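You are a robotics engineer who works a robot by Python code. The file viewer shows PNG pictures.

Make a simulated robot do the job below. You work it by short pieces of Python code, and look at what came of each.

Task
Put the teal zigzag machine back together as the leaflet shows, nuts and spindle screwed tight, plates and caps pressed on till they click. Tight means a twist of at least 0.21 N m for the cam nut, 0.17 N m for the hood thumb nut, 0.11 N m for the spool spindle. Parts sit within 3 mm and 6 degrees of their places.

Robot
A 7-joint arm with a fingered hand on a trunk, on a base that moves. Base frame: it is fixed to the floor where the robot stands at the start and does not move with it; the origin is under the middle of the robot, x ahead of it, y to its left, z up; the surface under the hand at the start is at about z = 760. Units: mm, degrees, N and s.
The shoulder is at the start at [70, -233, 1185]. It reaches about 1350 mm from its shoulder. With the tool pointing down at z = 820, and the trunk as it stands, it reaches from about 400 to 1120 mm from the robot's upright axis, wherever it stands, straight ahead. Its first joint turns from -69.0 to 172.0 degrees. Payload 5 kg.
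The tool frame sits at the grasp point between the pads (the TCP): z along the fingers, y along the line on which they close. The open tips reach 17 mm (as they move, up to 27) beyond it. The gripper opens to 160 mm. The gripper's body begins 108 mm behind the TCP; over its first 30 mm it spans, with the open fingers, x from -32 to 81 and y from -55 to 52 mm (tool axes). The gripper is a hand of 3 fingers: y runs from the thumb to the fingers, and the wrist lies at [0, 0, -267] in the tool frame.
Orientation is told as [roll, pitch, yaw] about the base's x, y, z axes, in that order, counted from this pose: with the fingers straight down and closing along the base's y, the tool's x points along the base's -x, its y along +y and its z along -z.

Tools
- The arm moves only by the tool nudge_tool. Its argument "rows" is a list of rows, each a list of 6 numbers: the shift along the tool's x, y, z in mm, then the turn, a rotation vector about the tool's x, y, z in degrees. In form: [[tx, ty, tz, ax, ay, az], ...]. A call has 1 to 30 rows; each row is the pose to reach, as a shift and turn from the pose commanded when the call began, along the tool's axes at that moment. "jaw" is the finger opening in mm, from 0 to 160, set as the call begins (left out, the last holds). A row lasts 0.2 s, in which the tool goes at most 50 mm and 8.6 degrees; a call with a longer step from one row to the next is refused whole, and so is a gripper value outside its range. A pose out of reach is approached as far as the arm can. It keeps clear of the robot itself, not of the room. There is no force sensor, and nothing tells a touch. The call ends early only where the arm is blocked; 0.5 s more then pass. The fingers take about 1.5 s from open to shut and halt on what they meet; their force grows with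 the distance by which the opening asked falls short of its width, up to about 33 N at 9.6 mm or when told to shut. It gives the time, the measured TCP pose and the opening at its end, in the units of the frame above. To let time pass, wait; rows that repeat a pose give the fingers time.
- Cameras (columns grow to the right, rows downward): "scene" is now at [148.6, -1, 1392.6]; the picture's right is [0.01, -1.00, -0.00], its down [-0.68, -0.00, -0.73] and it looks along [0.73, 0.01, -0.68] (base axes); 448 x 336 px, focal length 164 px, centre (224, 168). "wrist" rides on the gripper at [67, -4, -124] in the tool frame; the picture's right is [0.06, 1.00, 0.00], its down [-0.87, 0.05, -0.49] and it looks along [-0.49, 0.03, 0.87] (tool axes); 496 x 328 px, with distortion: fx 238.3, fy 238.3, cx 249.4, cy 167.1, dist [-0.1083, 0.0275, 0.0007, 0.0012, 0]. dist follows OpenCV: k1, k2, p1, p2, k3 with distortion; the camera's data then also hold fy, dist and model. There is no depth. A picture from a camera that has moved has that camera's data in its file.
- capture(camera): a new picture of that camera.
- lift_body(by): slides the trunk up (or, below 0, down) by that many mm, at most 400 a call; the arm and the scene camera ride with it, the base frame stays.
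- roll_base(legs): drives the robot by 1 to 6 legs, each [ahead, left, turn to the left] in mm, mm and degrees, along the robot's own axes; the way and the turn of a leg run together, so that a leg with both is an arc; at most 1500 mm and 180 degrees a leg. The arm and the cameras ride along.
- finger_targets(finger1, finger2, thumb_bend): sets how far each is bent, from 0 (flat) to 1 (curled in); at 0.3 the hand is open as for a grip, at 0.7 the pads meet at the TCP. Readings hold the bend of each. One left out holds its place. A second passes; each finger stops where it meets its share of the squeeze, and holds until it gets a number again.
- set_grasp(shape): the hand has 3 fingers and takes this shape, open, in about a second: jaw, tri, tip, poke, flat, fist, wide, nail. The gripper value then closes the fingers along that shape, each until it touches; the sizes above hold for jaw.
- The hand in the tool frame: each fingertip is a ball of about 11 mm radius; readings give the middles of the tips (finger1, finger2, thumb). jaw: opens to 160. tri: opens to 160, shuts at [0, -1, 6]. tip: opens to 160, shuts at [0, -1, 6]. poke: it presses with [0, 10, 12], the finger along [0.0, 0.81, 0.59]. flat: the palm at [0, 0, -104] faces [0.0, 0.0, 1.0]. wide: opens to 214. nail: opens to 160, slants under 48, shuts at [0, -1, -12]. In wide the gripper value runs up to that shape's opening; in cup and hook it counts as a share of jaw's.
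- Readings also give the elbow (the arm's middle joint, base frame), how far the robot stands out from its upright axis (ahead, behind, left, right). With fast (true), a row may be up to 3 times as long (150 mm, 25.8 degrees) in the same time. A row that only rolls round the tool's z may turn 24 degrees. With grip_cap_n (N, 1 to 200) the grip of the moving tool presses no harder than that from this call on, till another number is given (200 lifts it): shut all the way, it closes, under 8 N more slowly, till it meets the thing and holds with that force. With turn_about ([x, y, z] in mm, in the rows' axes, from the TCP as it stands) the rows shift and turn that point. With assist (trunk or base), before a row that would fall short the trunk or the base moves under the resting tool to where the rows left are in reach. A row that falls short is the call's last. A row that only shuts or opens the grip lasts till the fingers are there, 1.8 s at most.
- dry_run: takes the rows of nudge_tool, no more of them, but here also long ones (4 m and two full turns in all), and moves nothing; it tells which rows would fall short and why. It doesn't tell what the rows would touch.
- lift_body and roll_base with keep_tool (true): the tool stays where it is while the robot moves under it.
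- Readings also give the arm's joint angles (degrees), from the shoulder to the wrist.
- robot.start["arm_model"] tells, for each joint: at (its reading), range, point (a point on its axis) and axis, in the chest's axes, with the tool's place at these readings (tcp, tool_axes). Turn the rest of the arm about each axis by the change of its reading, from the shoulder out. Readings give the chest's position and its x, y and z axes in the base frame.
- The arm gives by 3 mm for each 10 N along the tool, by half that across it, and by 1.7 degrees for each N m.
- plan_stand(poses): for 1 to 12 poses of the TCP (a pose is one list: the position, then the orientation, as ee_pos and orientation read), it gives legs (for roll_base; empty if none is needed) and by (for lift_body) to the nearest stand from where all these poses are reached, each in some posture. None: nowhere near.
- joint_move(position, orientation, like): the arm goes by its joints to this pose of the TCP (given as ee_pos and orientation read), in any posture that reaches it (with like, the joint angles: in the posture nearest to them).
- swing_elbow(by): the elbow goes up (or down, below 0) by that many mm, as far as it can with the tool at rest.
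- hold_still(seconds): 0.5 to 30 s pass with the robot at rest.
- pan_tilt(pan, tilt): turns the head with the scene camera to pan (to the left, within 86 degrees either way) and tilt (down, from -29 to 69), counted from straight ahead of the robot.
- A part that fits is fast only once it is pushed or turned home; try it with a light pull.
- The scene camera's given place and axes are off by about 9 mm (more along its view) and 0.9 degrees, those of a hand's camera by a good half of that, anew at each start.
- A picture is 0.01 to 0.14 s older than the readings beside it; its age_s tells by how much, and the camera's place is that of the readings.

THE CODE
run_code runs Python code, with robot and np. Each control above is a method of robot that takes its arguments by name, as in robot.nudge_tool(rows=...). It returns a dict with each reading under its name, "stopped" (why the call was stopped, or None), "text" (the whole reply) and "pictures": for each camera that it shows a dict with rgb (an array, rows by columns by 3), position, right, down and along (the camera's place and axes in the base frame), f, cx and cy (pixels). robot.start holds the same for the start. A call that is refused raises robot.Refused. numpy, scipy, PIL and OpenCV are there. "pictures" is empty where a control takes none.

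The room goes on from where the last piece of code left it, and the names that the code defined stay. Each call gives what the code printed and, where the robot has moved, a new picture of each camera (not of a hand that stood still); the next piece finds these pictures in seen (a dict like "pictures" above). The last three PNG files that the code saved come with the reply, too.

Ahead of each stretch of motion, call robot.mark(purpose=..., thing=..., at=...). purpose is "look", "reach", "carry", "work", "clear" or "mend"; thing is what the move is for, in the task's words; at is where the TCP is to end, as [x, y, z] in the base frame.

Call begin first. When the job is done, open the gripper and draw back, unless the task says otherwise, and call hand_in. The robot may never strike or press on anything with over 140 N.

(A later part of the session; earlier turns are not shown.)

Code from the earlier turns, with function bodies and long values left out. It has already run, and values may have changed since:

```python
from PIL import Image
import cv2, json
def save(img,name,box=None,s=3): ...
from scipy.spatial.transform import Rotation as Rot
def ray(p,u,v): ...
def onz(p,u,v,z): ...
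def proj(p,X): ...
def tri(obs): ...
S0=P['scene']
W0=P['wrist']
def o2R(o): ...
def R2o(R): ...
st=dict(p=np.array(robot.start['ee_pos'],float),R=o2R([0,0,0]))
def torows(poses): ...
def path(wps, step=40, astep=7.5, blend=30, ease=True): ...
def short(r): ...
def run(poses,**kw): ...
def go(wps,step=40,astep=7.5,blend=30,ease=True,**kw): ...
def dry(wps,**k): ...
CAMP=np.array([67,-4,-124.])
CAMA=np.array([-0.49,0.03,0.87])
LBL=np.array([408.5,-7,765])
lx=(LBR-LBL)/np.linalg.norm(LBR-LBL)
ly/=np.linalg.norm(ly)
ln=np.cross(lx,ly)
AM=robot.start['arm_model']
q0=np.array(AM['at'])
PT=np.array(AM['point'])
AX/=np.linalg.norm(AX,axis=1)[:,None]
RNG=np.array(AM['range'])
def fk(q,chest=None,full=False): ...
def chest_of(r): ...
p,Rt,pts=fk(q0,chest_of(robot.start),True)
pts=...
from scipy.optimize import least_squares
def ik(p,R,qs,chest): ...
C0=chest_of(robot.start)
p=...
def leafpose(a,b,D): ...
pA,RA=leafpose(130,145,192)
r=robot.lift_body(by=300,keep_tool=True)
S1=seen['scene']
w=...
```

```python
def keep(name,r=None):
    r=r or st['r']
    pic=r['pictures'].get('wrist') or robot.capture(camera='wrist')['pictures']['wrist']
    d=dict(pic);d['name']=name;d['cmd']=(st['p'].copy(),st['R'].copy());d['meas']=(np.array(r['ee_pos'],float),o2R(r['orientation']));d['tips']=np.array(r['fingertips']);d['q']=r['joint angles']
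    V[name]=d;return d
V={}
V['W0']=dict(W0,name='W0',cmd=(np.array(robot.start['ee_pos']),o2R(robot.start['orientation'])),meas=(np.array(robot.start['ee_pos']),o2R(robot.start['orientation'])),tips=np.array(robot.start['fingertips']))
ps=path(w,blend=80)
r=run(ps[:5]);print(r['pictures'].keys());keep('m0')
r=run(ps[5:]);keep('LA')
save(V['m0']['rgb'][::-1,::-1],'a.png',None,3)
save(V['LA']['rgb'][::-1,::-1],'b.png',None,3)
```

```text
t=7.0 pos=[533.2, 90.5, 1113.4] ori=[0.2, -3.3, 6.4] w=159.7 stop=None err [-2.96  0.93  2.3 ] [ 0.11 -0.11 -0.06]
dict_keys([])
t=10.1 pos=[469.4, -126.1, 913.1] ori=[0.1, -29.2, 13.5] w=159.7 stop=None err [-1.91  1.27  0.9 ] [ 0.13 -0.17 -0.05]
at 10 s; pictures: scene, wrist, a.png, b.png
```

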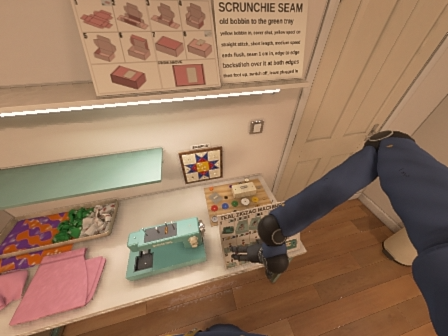

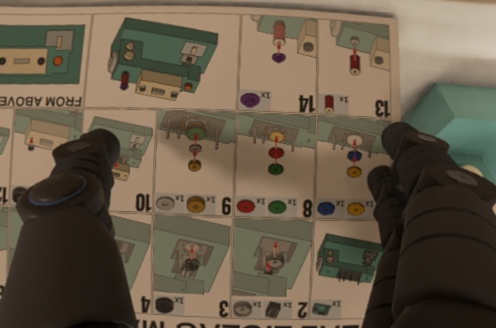

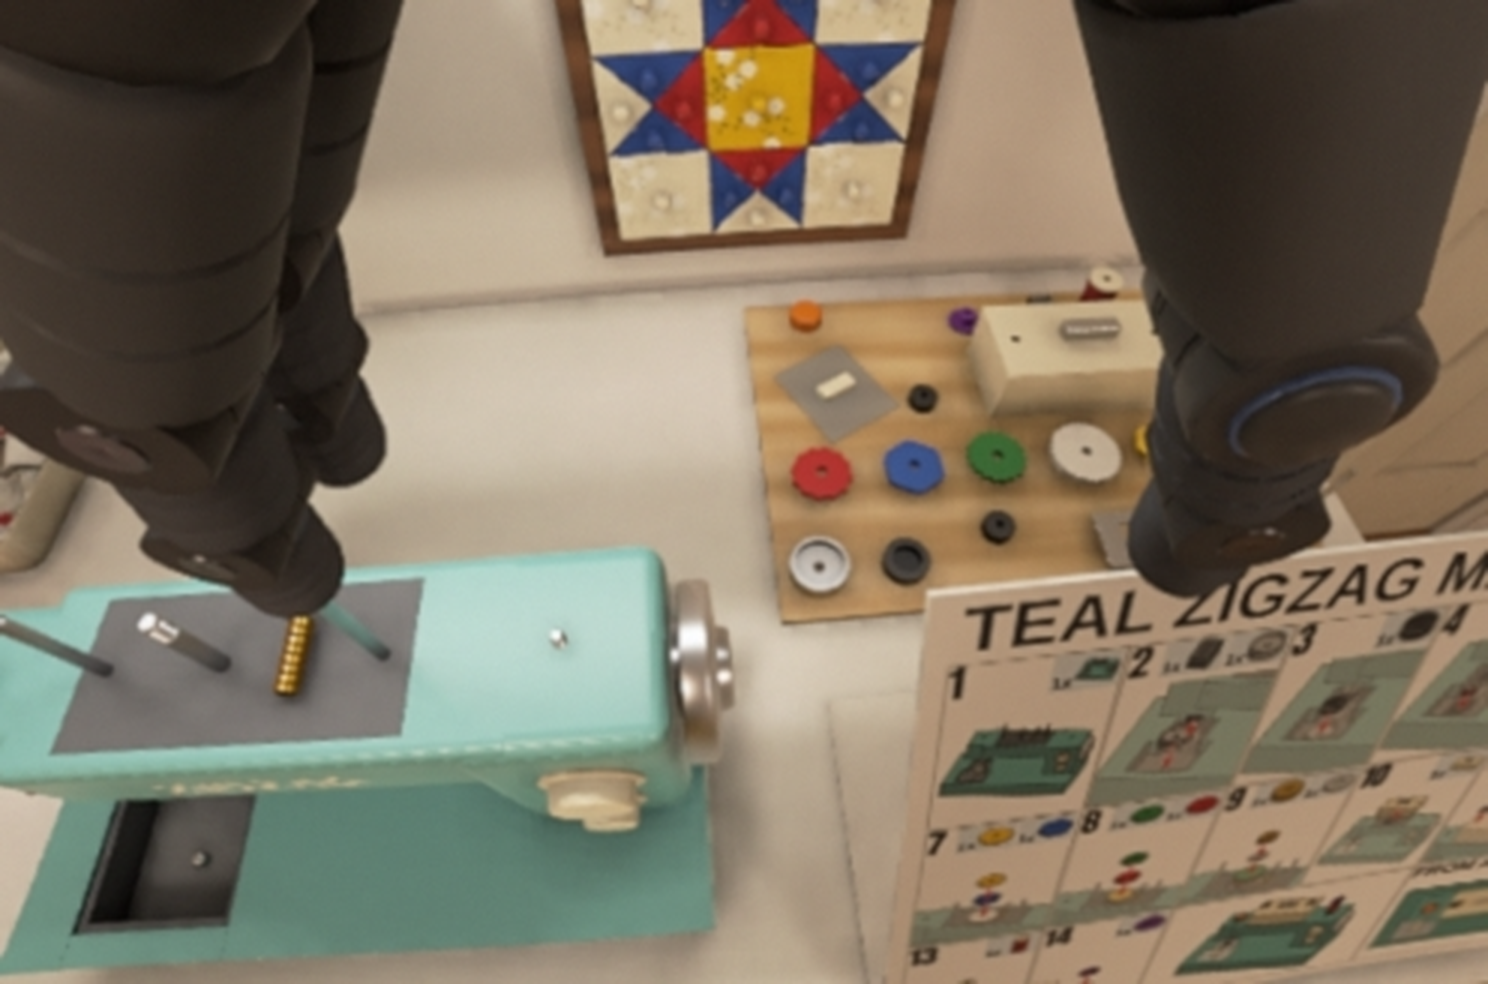

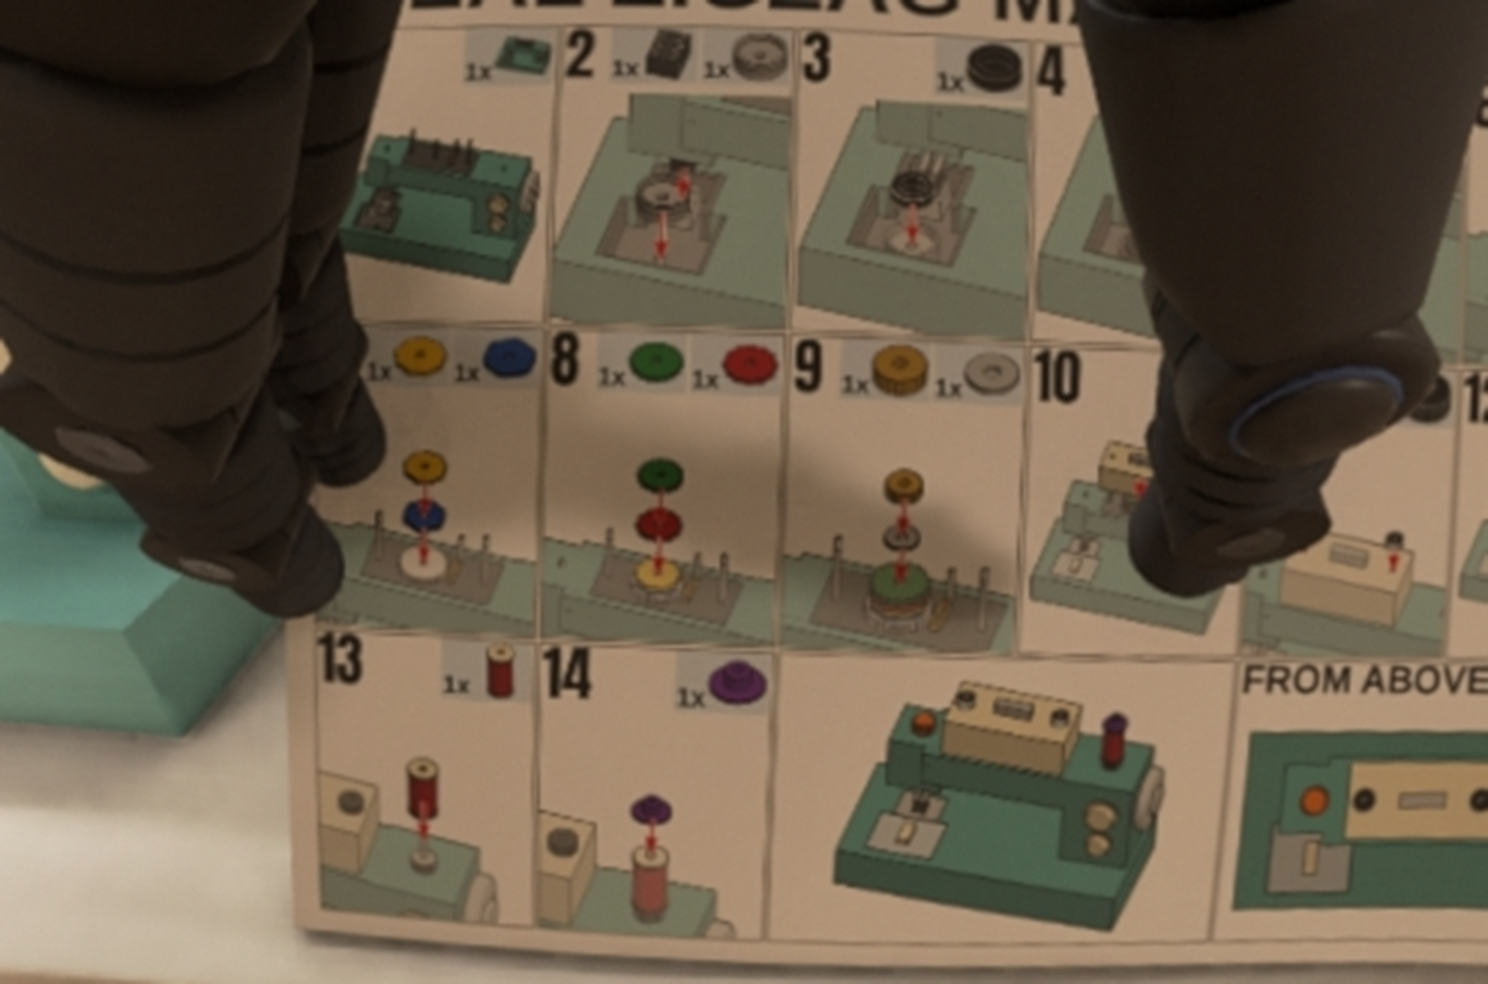

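```python
def keep(name,n=6,r=None):
    r=r or st['r']
    ps=[robot.capture(camera='wrist')['pictures']['wrist'] for i in range(n)]
    d=dict(ps[-1]);d['rgb']=np.mean([p['rgb'].astype(float) for p in ps],0).round().astype(np.uint8);d['f32']=np.mean([p['rgb'].astype(np.float32) for p in ps],0)
    d['name']=name;d['cmd']=(st['p'].copy(),st['R'].copy());d['meas']=(np.array(r['ee_pos'],float),o2R(r['orientation']));d['tips']=np.array(r['fingertips']);d['q']=r['joint angles']
    V[name]=d;return d
def show(d,name,box=None,s=3,gain=1.0,gamma=1.0,flip=True,sharp=0.0,grid=0,pts=None):
    # box in raw pixel coords; shown turned by 180 deg if flip
    a=(d['f32'] if 'f32' in d else d['rgb']).astype(np.float32)
    H,W=a.shape[:2];box=box or (0,0,W,H);box=tuple(int(round(b)) for b in box)
    box=(max(0,box[0]),max(0,box[1]),min(W,box[2]),min(H,box[3]))
    if sharp: a=a+sharp*(a-cv2.GaussianBlur(a,(0,0),1.0))
    a=a[box[1]:box[3],box[0]:box[2]]
    a=cv2.resize(a,None,fx=s,fy=s,interpolation=cv2.INTER_CUBIC)
    a=np.ascontiguousarray((255*np.clip(a*gain/255,0,1)**gamma).astype(np.uint8))
    def T(u,v):
        x=(u-box[0]+0.5)*s-0.5;y=(v-box[1]+0.5)*s-0.5
        return (a.shape[1]-1-x,a.shape[0]-1-y) if flip else (x,y)
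    if flip: a=np.ascontiguousarray(a[::-1,::-1])
    if grid:
        for u in range(-(-box[0]//grid)*grid,box[2],grid):
            x=int(T(u,0)[0]);cv2.line(a,(x,0),(x,10),(255,255,0),1);cv2.putText(a,str(u),(x-12,22),0,0.4,(255,255,0),1)
        for v in range(-(-box[1]//grid)*grid,box[3],grid):
            y=int(T(0,v)[1]);cv2.line(a,(0,y),(10,y),(255,255,0),1);cv2.putText(a,str(v),(12,y+4),0,0.4,(255,255,0),1)
    if pts is not None:
        for u,v in np.atleast_2d(pts):
            x,y=T(u,v)
            if abs(x)<1e4 and abs(y)<1e4: cv2.circle(a,(int(round(x)),int(round(y))),1,(0,255,0),-1)
    Image.fromarray(a).save(name)
t0=robot.capture(camera='wrist');print(t0['time_s'])
keep('LA',10)
print(robot.capture(camera='wrist')['time_s'])
show(V['LA'],'a.png',(130,205,385,328),6,gain=1.5,sharp=1.0)
show(V['LA'],'b.png',(130,105,395,225),6,gain=1.5,sharp=1.0)
show(V['LA'],'c.png',(0,5,250,120),6,gain=1.5,sharp=1.0)
```

```text
Traceback (most recent call last):
  File "code10", line 31, in <module>
    t0=robot.capture(camera='wrist');print(t0['time_s'])
                                           ~~^^^^^^^^^^
KeyError: 'time_s'
at 10 s; pictures: none, as the robot has not moved
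```

```python
print(t0.keys(),t0['text'])
keep('LA',10)
show(V['LA'],'a.png',(130,205,385,328),6,gain=1.5,sharp=1.0)
show(V['LA'],'b.png',(130,105,395,225),6,gain=1.5,sharp=1.0)
show(V['LA'],'c.png',(0,5,250,120),6,gain=1.5,sharp=1.0)
```

```text
dict_keys(['stopped', 'text', 'taken', 'pictures']) taken
at 10 s; pictures: a.png, b.png, c.png
```

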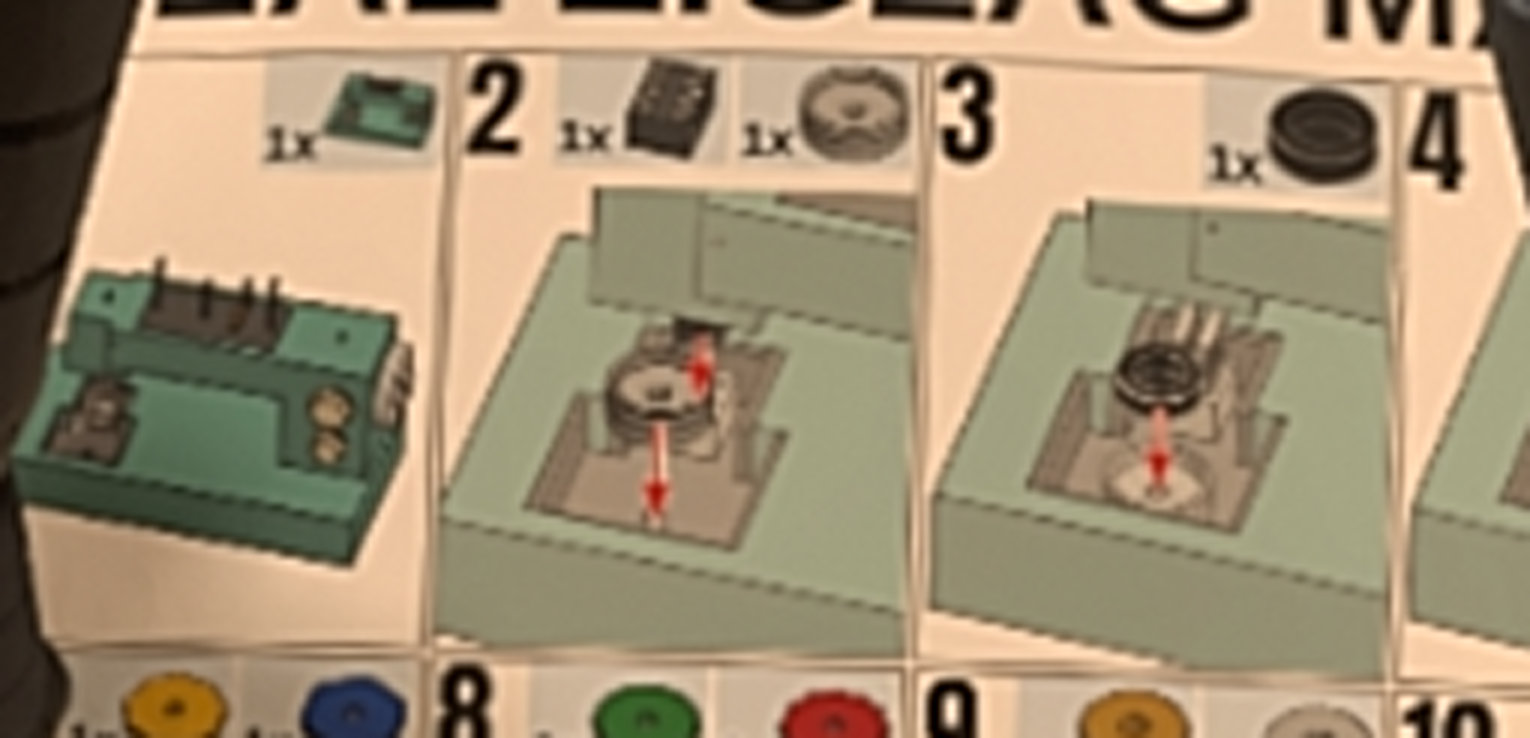

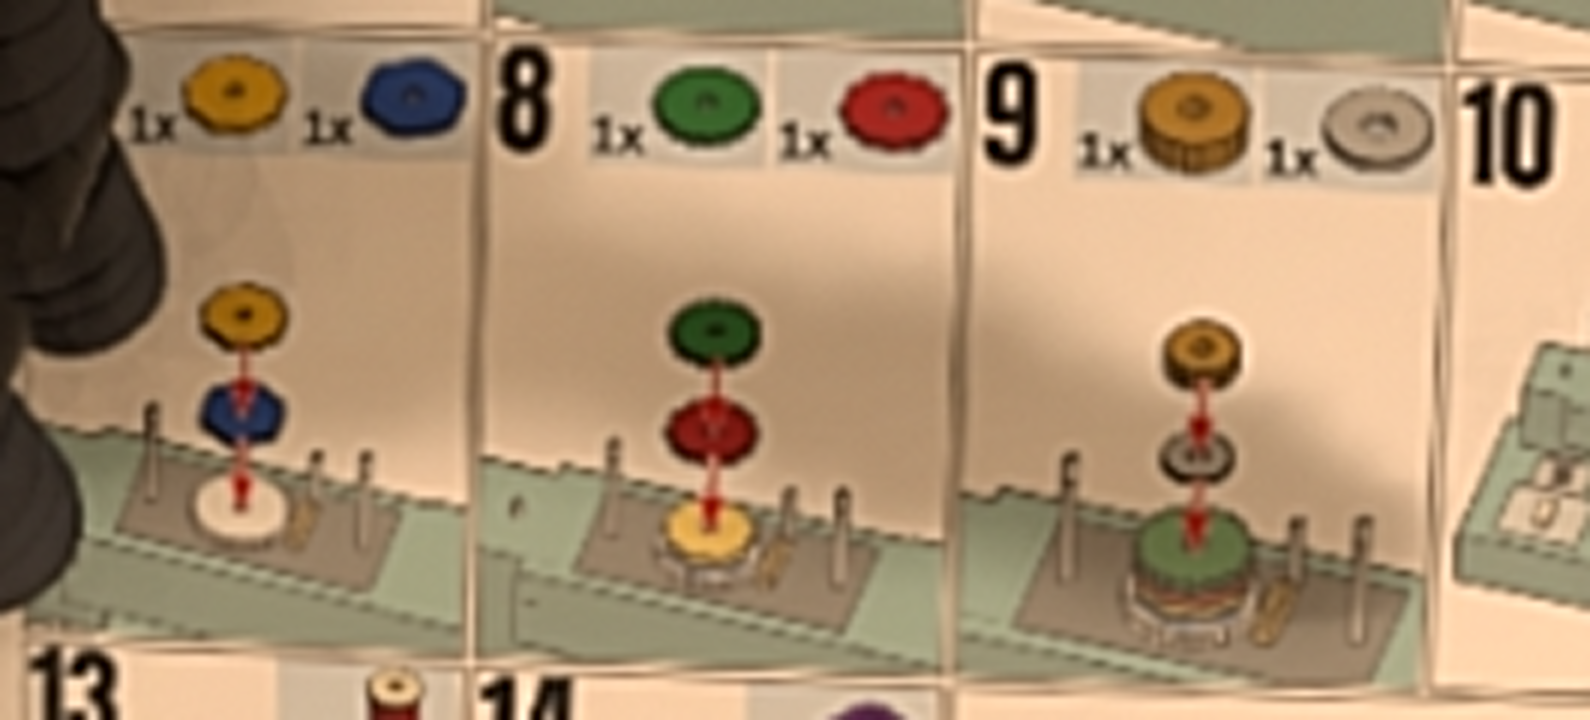

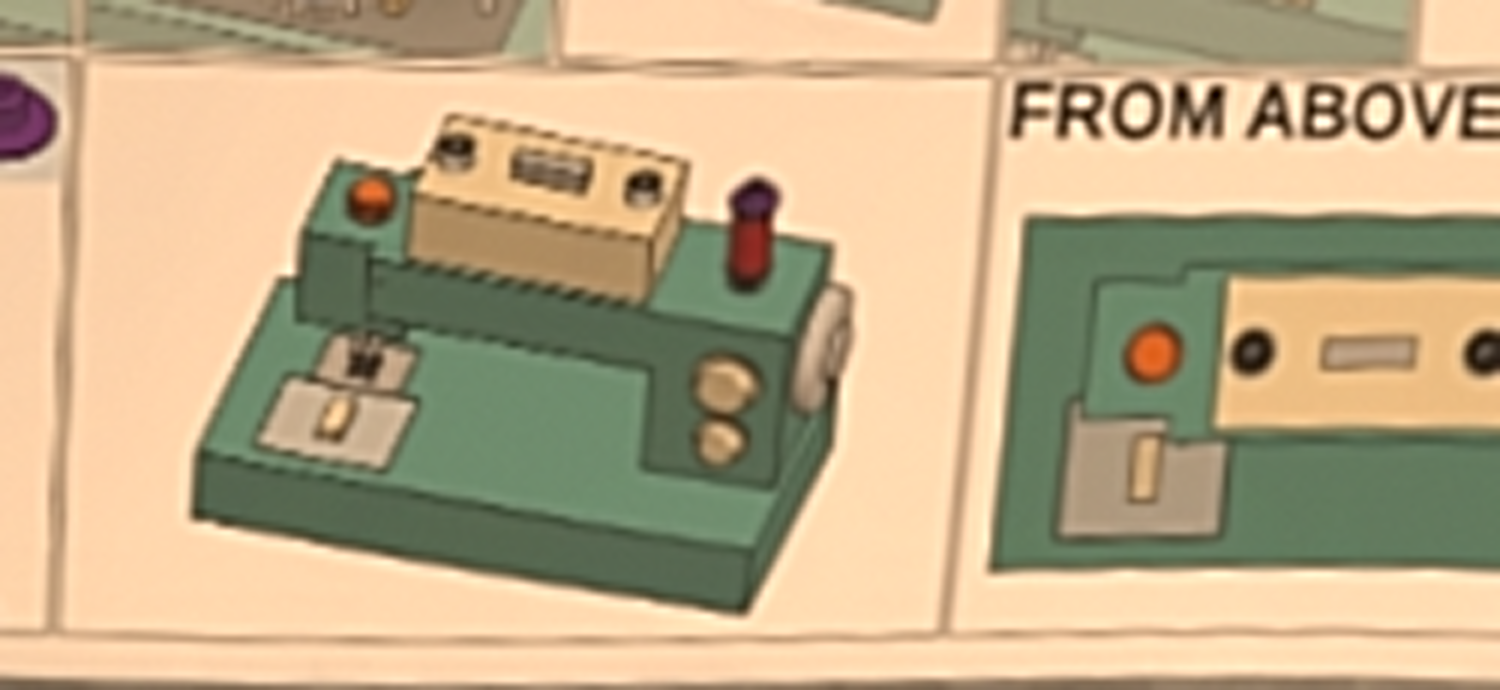

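```python
pB,RB=leafpose(312,190,186)
robot.mark(purpose='look',thing='leaflet',at=list(map(float,pB)))
d=dry([(pB,RB)])
if 'every row' in d['text']:
    go([(pB,RB)]);keep('LB',10)
    show(V['LB'],'a.png',(100,170,400,300),5,gain=1.4,sharp=1.0)
    show(V['LB'],'b.png',(100,70,400,190),5,gain=1.4,sharp=1.0)
    show(V['LB'],'c.png',None,3,gain=1.3,sharp=0.7)
```

```text
every row is in reach
fingertips at the last pose, as now bent (base frame): [[510.0, -211.0, 936.0], [536.0, -205.0, 951.0], [565.0, -385.0, 945.0]]
t=12.4 pos=[541.0, -296.7, 947.6] ori=[0.1, -29.2, 13.4] w=159.7 stop=None err [-1.33  0.55  0.47] [ 0.13 -0.17 -0.15]
at 12 s; pictures: scene, wrist, a.png, b.png, c.png
```

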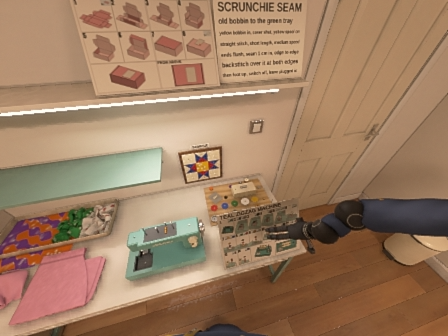

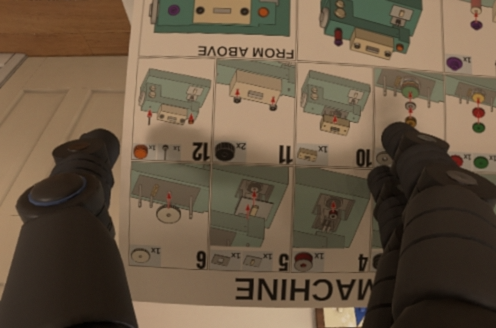

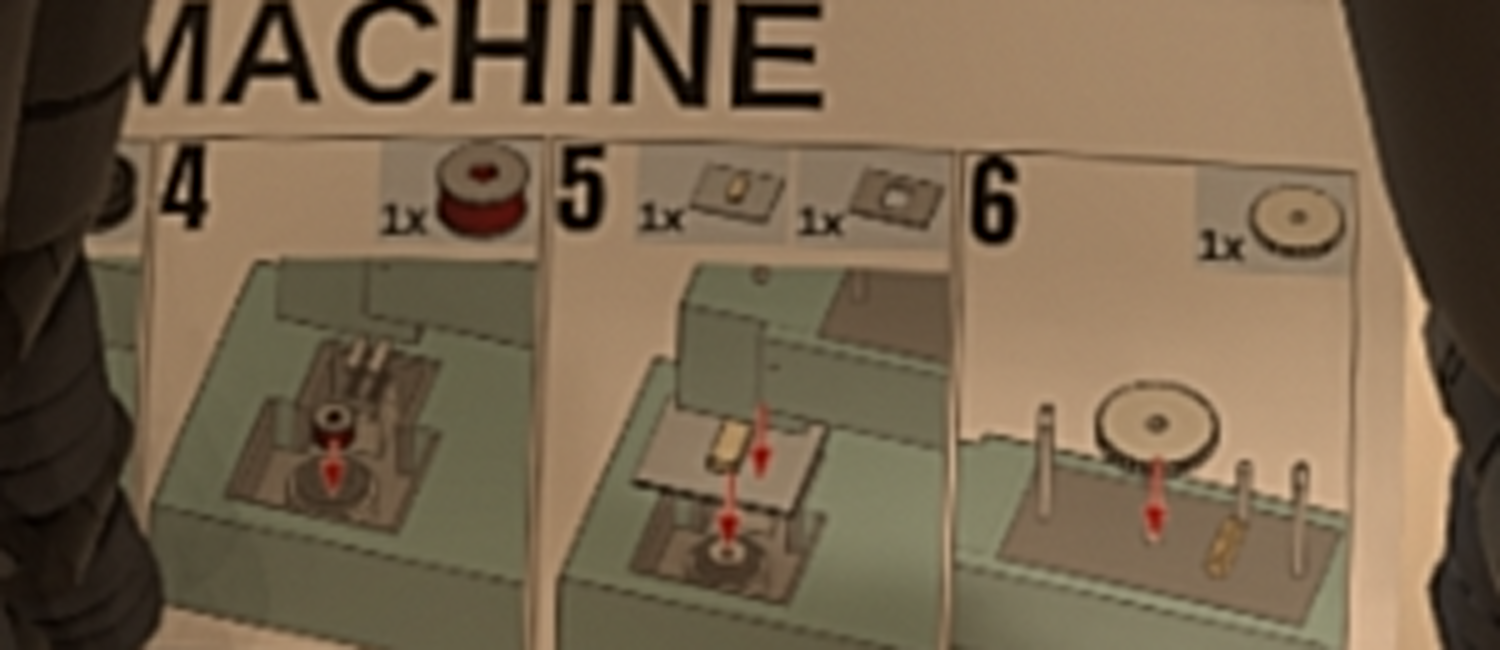

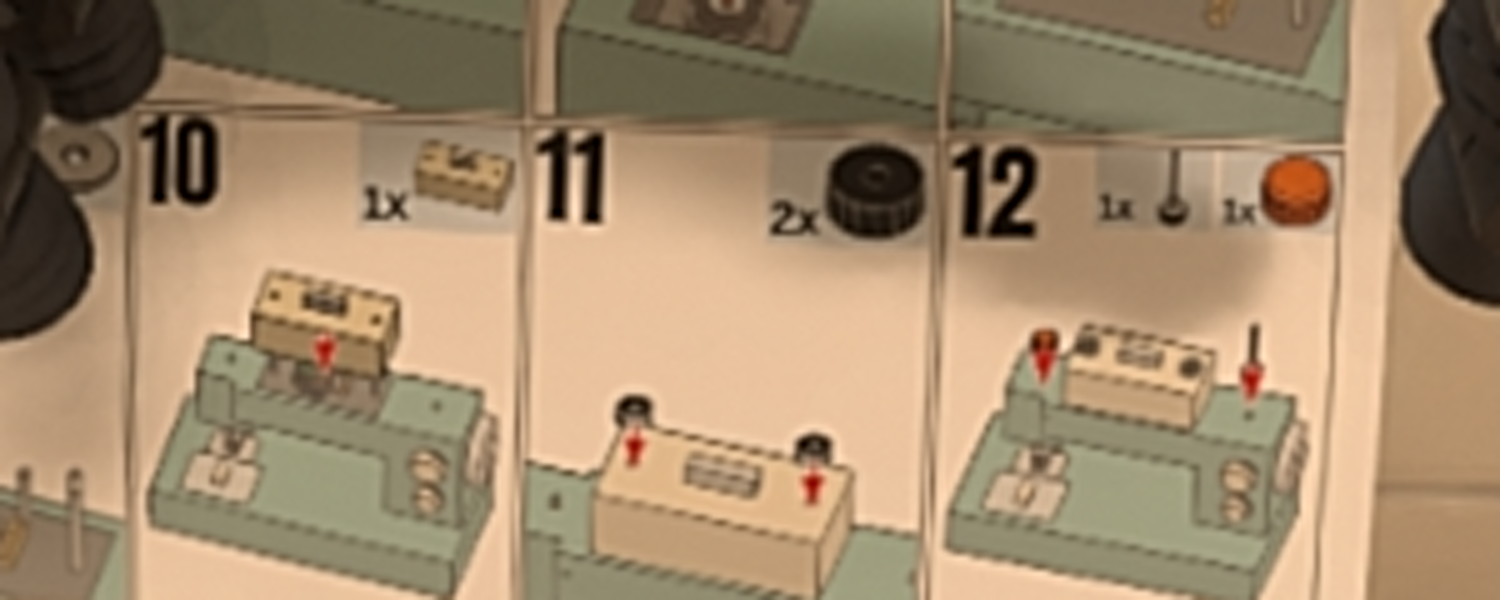

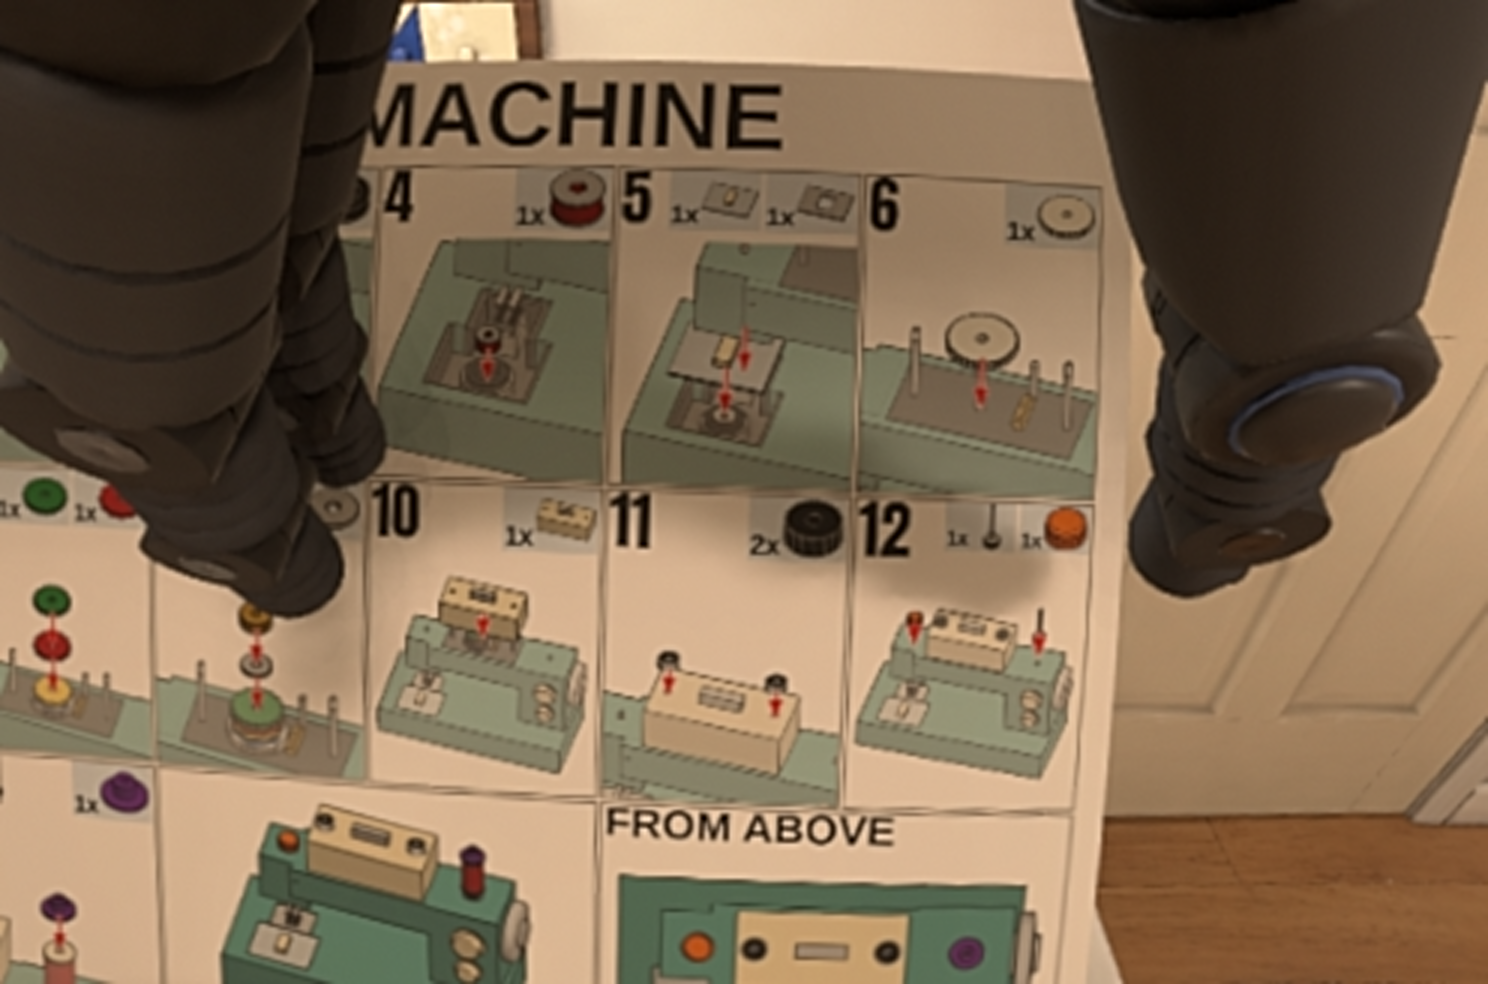

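```python
show(V['LB'],'a.png',(208,165,375,275),9,gain=1.7,sharp=1.5)
show(V['LA'],'b.png',(150,215,315,322),9,gain=1.6,sharp=1.5)
show(V['LB'],'c.png',(205,245,295,275),16,gain=1.9,sharp=1.5)
```

```text
at 12 s; pictures: a.png, b.png, c.png
```

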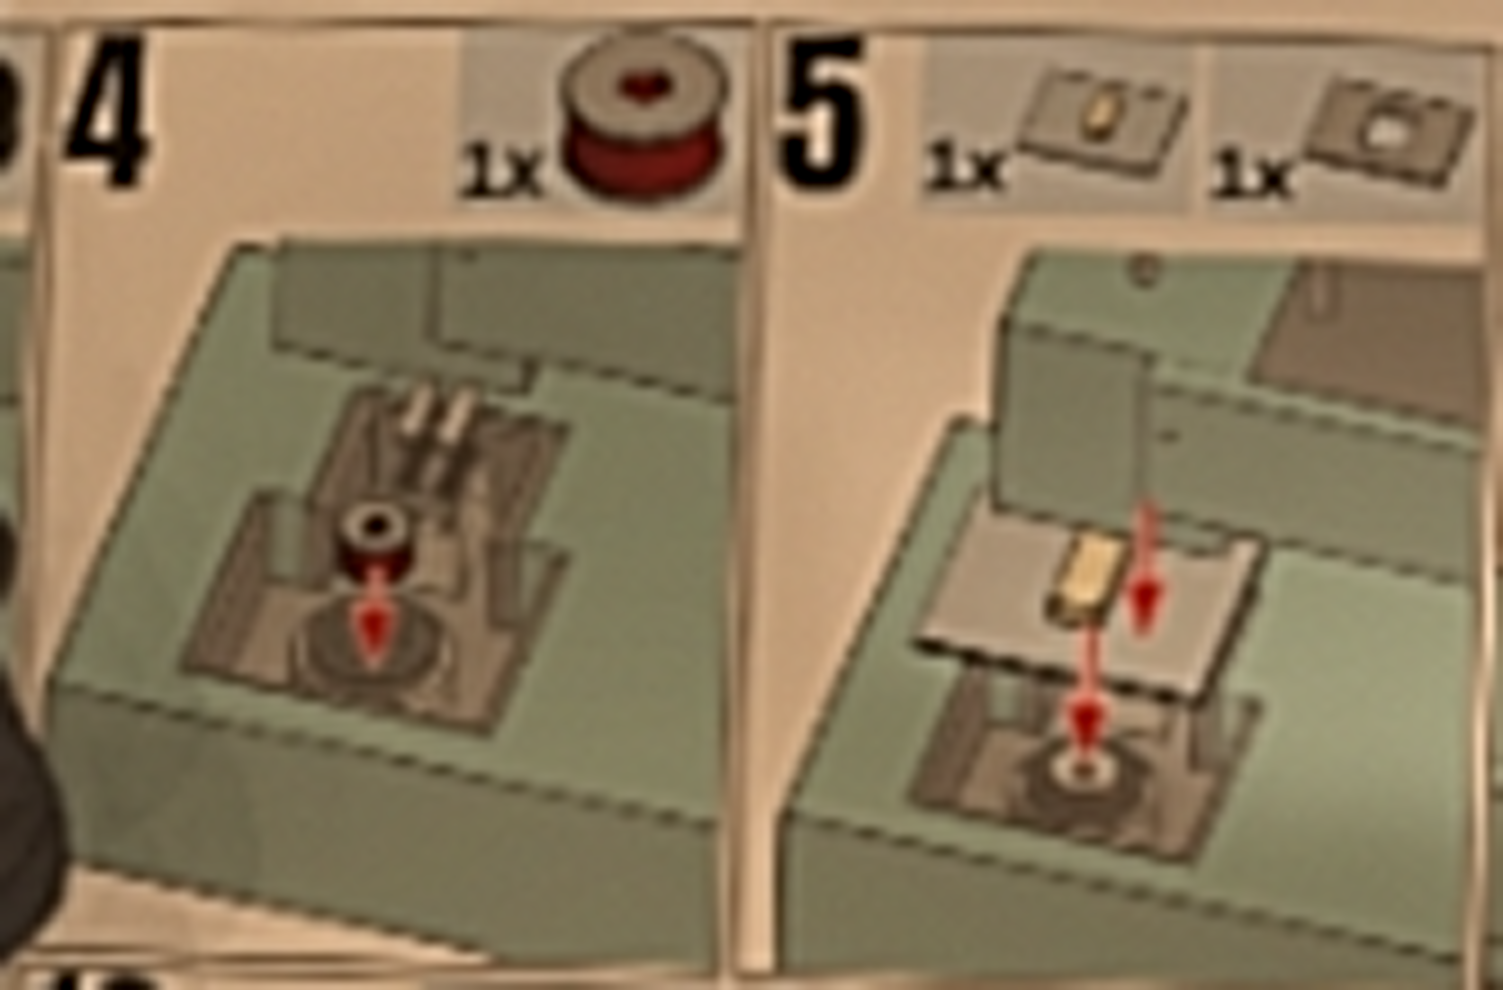

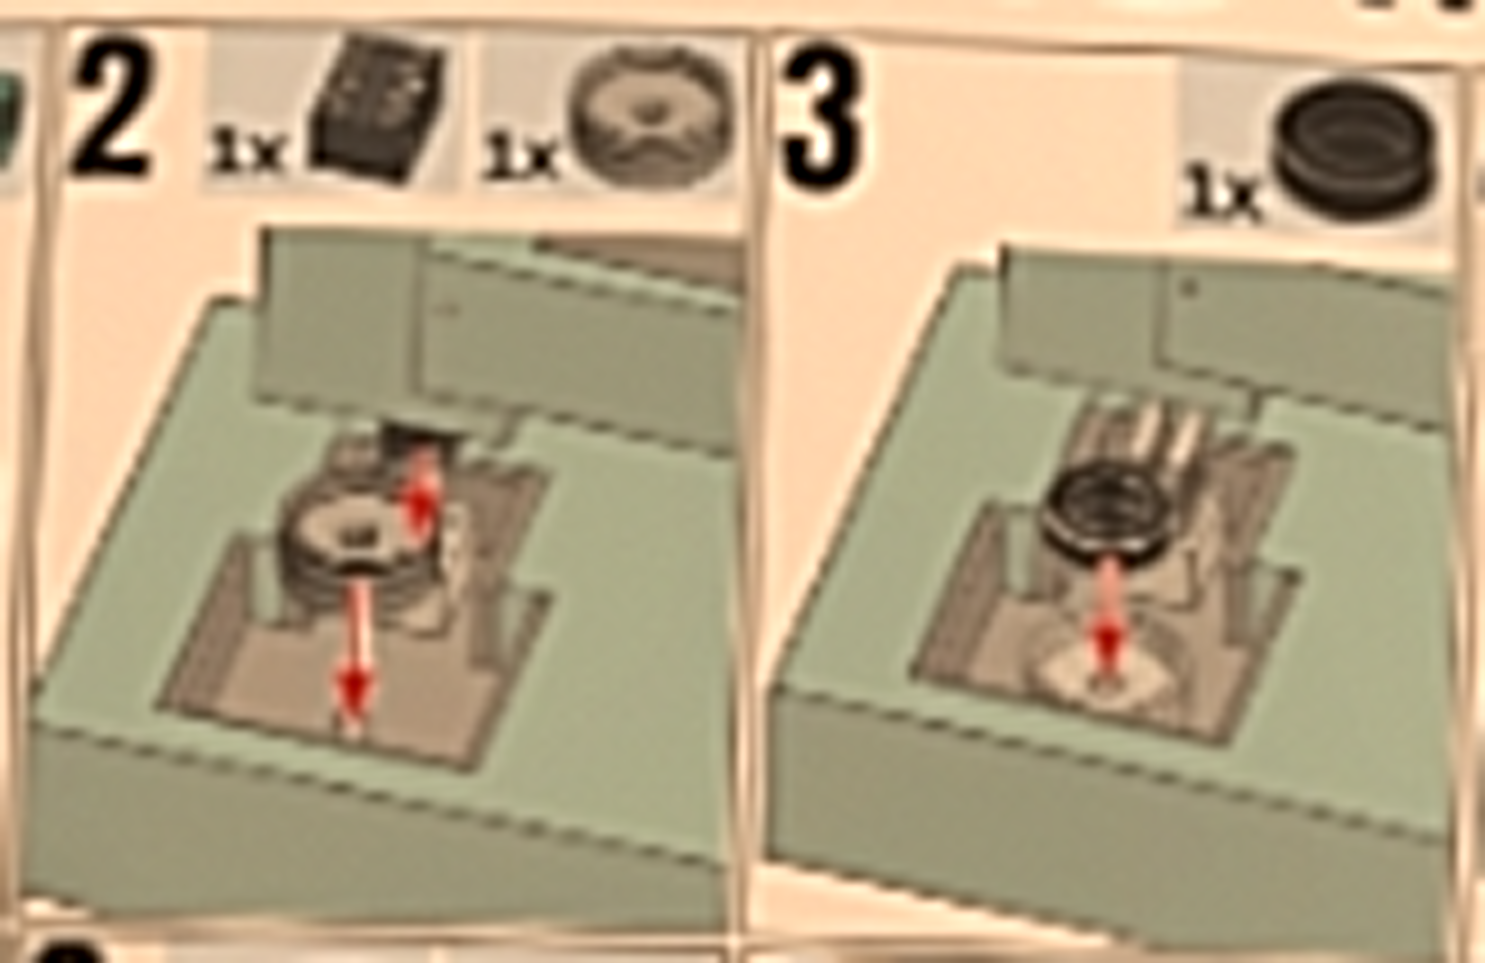

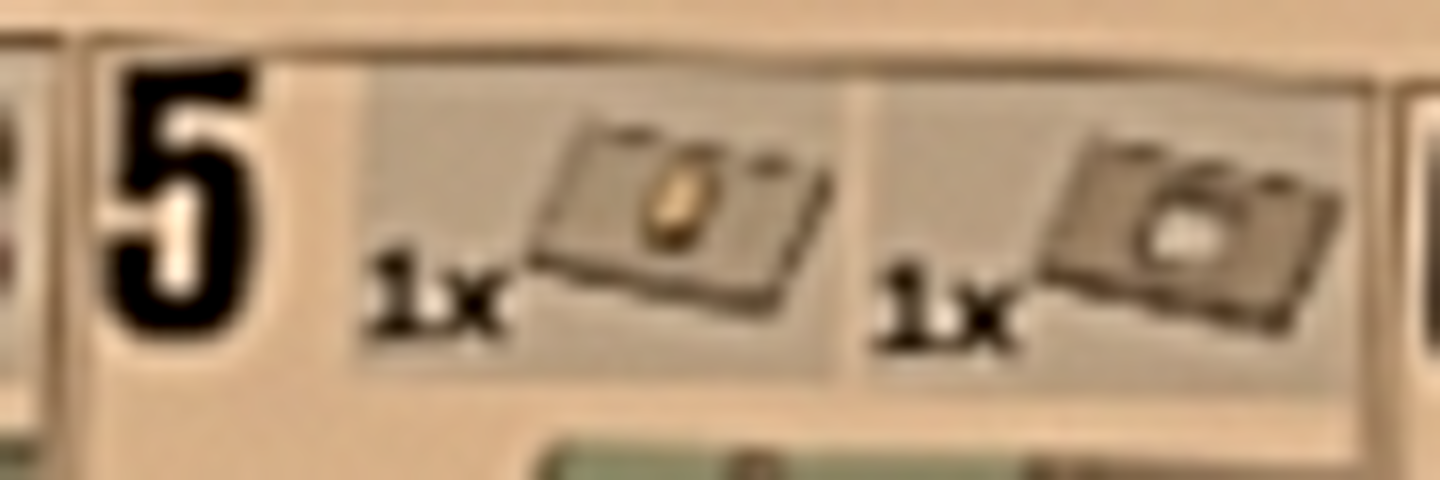

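```python
def fl(x,y,s=3,box=(0,0,496,328)): return (box[2]-1-((x+0.5)/s-0.5),box[3]-1-((y+0.5)/s-0.5))
def s0(x,y): return (70+(x+0.5)/8,150+(y+0.5)/8)
pts=dict(hookpin=((199,858),(401,675)),wFL=((74,935),(250,750)),wFR=((226,927),(465,700)),Lb=((107,671),(398,345)),Cb=((225,664),(530,322)),Ct=((150,622),(490,258)),Rb=((385,654),(700,292)),sp=((558,638),(869,262)),gFL=((52,752),(347,412)),gFR=((401,735),(728,345)),gBR=((424,579),(727,233)),gBL=((111,602),(392,292)),bedFR=((713,928),(1040,610)))
M={}
for k,(a,b) in pts.items():
    X,e=tri([(V['m0'],*fl(*a)),(S0,*s0(*b))]);M[k]=X;print(k,X,np.round(e[0],1))
th=np.radians(14.3);MU=np.array([np.sin(th),-np.cos(th),0]);MV=np.array([np.cos(th),np.sin(th),0])
for k,X in M.items(): print(k,np.array([(X-M['Cb'])@MU,(X-M['Cb'])@MV,X[2]]))
for k,b,z in (('capstud',(253,360),950),('headFL',(165,440),945),('headFR',(280,425),945),('headBL',(213,328),945),('armFL',(290,445),945),('armFR',(975,325),945),('bedFL',(160,805),800),('wBL',(300,607),800),('wBR',(487,570),800),('nBL',(345,520),800),('nBR',(470,490),800),('dog',(415,545),795)):
    X=onz(S0,*s0(*b),z);print(k,np.array([(X-M['Cb'])@MU,(X-M['Cb'])@MV,X[2]]))
X=onz(S0,*s0(165,440),945)
o,d=ray(S0,*s0(245,535));t=((X-o)[:2]@d[:2])/(d[:2]@d[:2]);print('head bottom',o+t*d,X)
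show(V['m0'],'a.png',(240,0,496,160),6,sharp=0.7)
```

```text
hookpin [429.14 394.06 786.24] 0.3
wFL [382.41 424.23 813.64] 1.7
wFR [404.18 340.73 816.03] 0.4
Lb [497.8  358.13 949.58] 1.1
Cb [512.44 308.33 947.13] 1.0
Ct [512.97 310.9  989.63] 2.6
Rb [531.68 240.79 944.97] 1.1
sp [554.78 171.22 939.27] 1.3
gFL [462.8  361.64 949.53] 0.2
gFR [501.02 219.4  946.1 ] 1.4
gBR [568.49 239.   943.88] 0.5
gBL [526.04 373.68 951.74] 1.7
bedFR [455.86  91.39 802.05] 1.9
hookpin [-103.65  -59.55  786.24]
wFL [-144.43  -97.38  813.64]
wFR [-58.14 -96.9  816.03]
Lb [-51.88  -1.88 949.58]
Cb [  0.     0.   947.13]
Ct [ -2.36   1.15 989.63]
Rb [ 70.2    1.96 944.97]
sp [143.32   7.16 939.27]
gFL [-63.92 -34.94 949.53]
gFR [ 83.35 -33.03 946.1 ]
gBR [ 81.03  37.19 943.88]
gBL [-59.97  29.31 951.74]
bedFR [ 196.25 -108.41  802.05]
capstud [-108.11    2.7   950.  ]
headFL [-134.53  -28.21  945.  ]
headFR [-91.45 -31.49 945.  ]
headBL [-133.67   30.96  945.  ]
armFL [-84.91 -43.   945.  ]
armFR [188.69 -47.57 945.  ]
bedFL [-185.56 -104.69  800.  ]
wBL [-150.99  -19.83  800.  ]
wBR [-66.79 -20.82 800.  ]
nBL [-141.23   26.13  800.  ]
nBR [-82.64  29.49 800.  ]
dog [-106.56    6.05  795.  ]
head bottom [449.55 433.33 876.48] [451.87 431.72 945.  ]
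at 12 s; pictures: a.png
```

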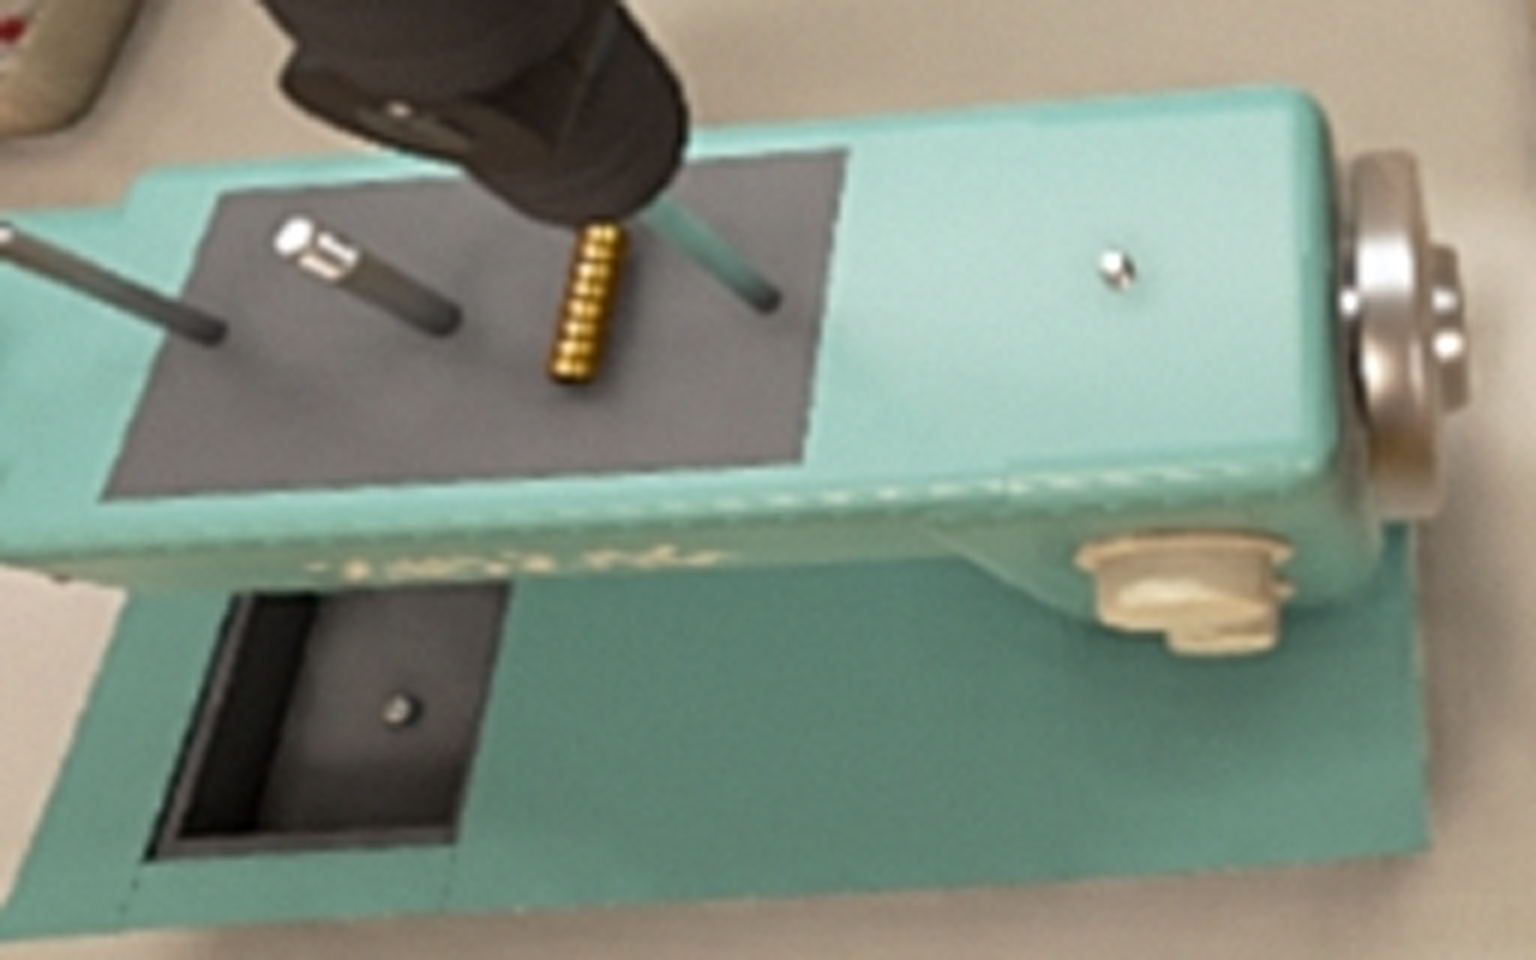

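```python
O=M['Cb'].copy();O[2]=0
def mw(u,v,z): return O+MU*u+MV*v+np.array([0,0,z])
def wm(X): X=np.array(X,float);return np.array([(X-O)@MU,(X-O)@MV,X[2]])
YAW=14.3
w=[((475,-130,985),o2R([0,-15,YAW])),(mw(20,-130,990),o2R([0,0,YAW])),(mw(-70,-105,930),o2R([0,5,YAW]))]
print([x[0] for x in w]);dry(w,blend=80)
ps=path(w,blend=80)
print([int(min((p+R@np.array(t)-LBL)@ln-11 for t in ([-15,91,6],[0,-92,5]))) for p,R in ps])
dry(w+[(mw(-104,-88,838),o2R([0,0,YAW]))],blend=80)
```

```text
[(475, -130, 985), array([391.41, 256.84, 990.  ]), array([393.4 , 350.23, 930.  ])]
every row is in reach
fingertips at the last pose, as now bent (base frame): [[356.0, 435.0, 926.0], [385.0, 442.0, 924.0], [415.0, 262.0, 926.0]]
[25, 34, 42, 50, 56, 59, 61, 60, 59, 59, 58, 57, 57, 56, 53, 45, 31, 13, 3]
every row is in reach
fingertips at the last pose, as now bent (base frame): [[365.0, 472.0, 833.0], [394.0, 480.0, 833.0], [424.0, 300.0, 834.0]]
at 12 s; pictures: scene, wrist
```

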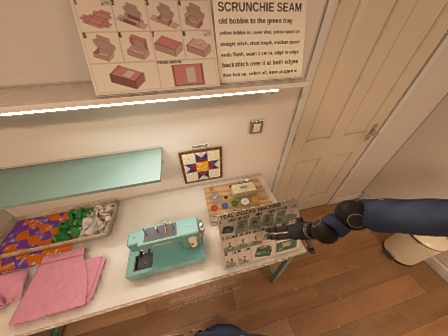

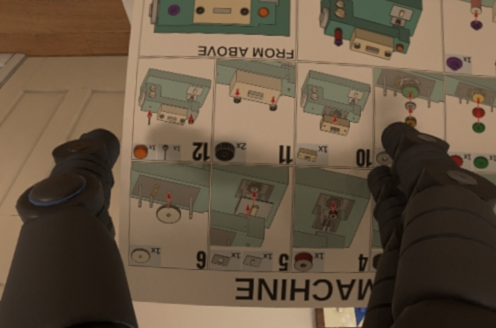

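```python
Rv=o2R([0,0,YAW])
robot.mark(purpose='look',thing='hook well and feed dog seat of the machine',at=list(map(float,mw(-104,-88,840))))
go([((475,-130,985),o2R([0,-15,YAW])),(mw(10,-105,995),Rv)],blend=80);keep('m1')
go([(mw(-70,-105,920),Rv)]);keep('m2')
show(V['m1'],'a.png',None,3,sharp=0.7);show(V['m2'],'b.png',None,3,sharp=0.7)
```

```text
t=16.1 pos=[409.6, 275.5, 994.1] ori=[-0.4, 0.0, 14.4] w=159.7 stop=None err [-3.56  2.8  -0.9 ] [-0.39 -0.1   0.1 ]
t=18.0 pos=[391.5, 353.1, 921.1] ori=[-0.1, -0.1, 14.2] w=159.7 stop=None err [-1.9   2.87  1.1 ] [-0.07 -0.12 -0.1 ]
at 18 s; pictures: scene, wrist, a.png, b.png
```

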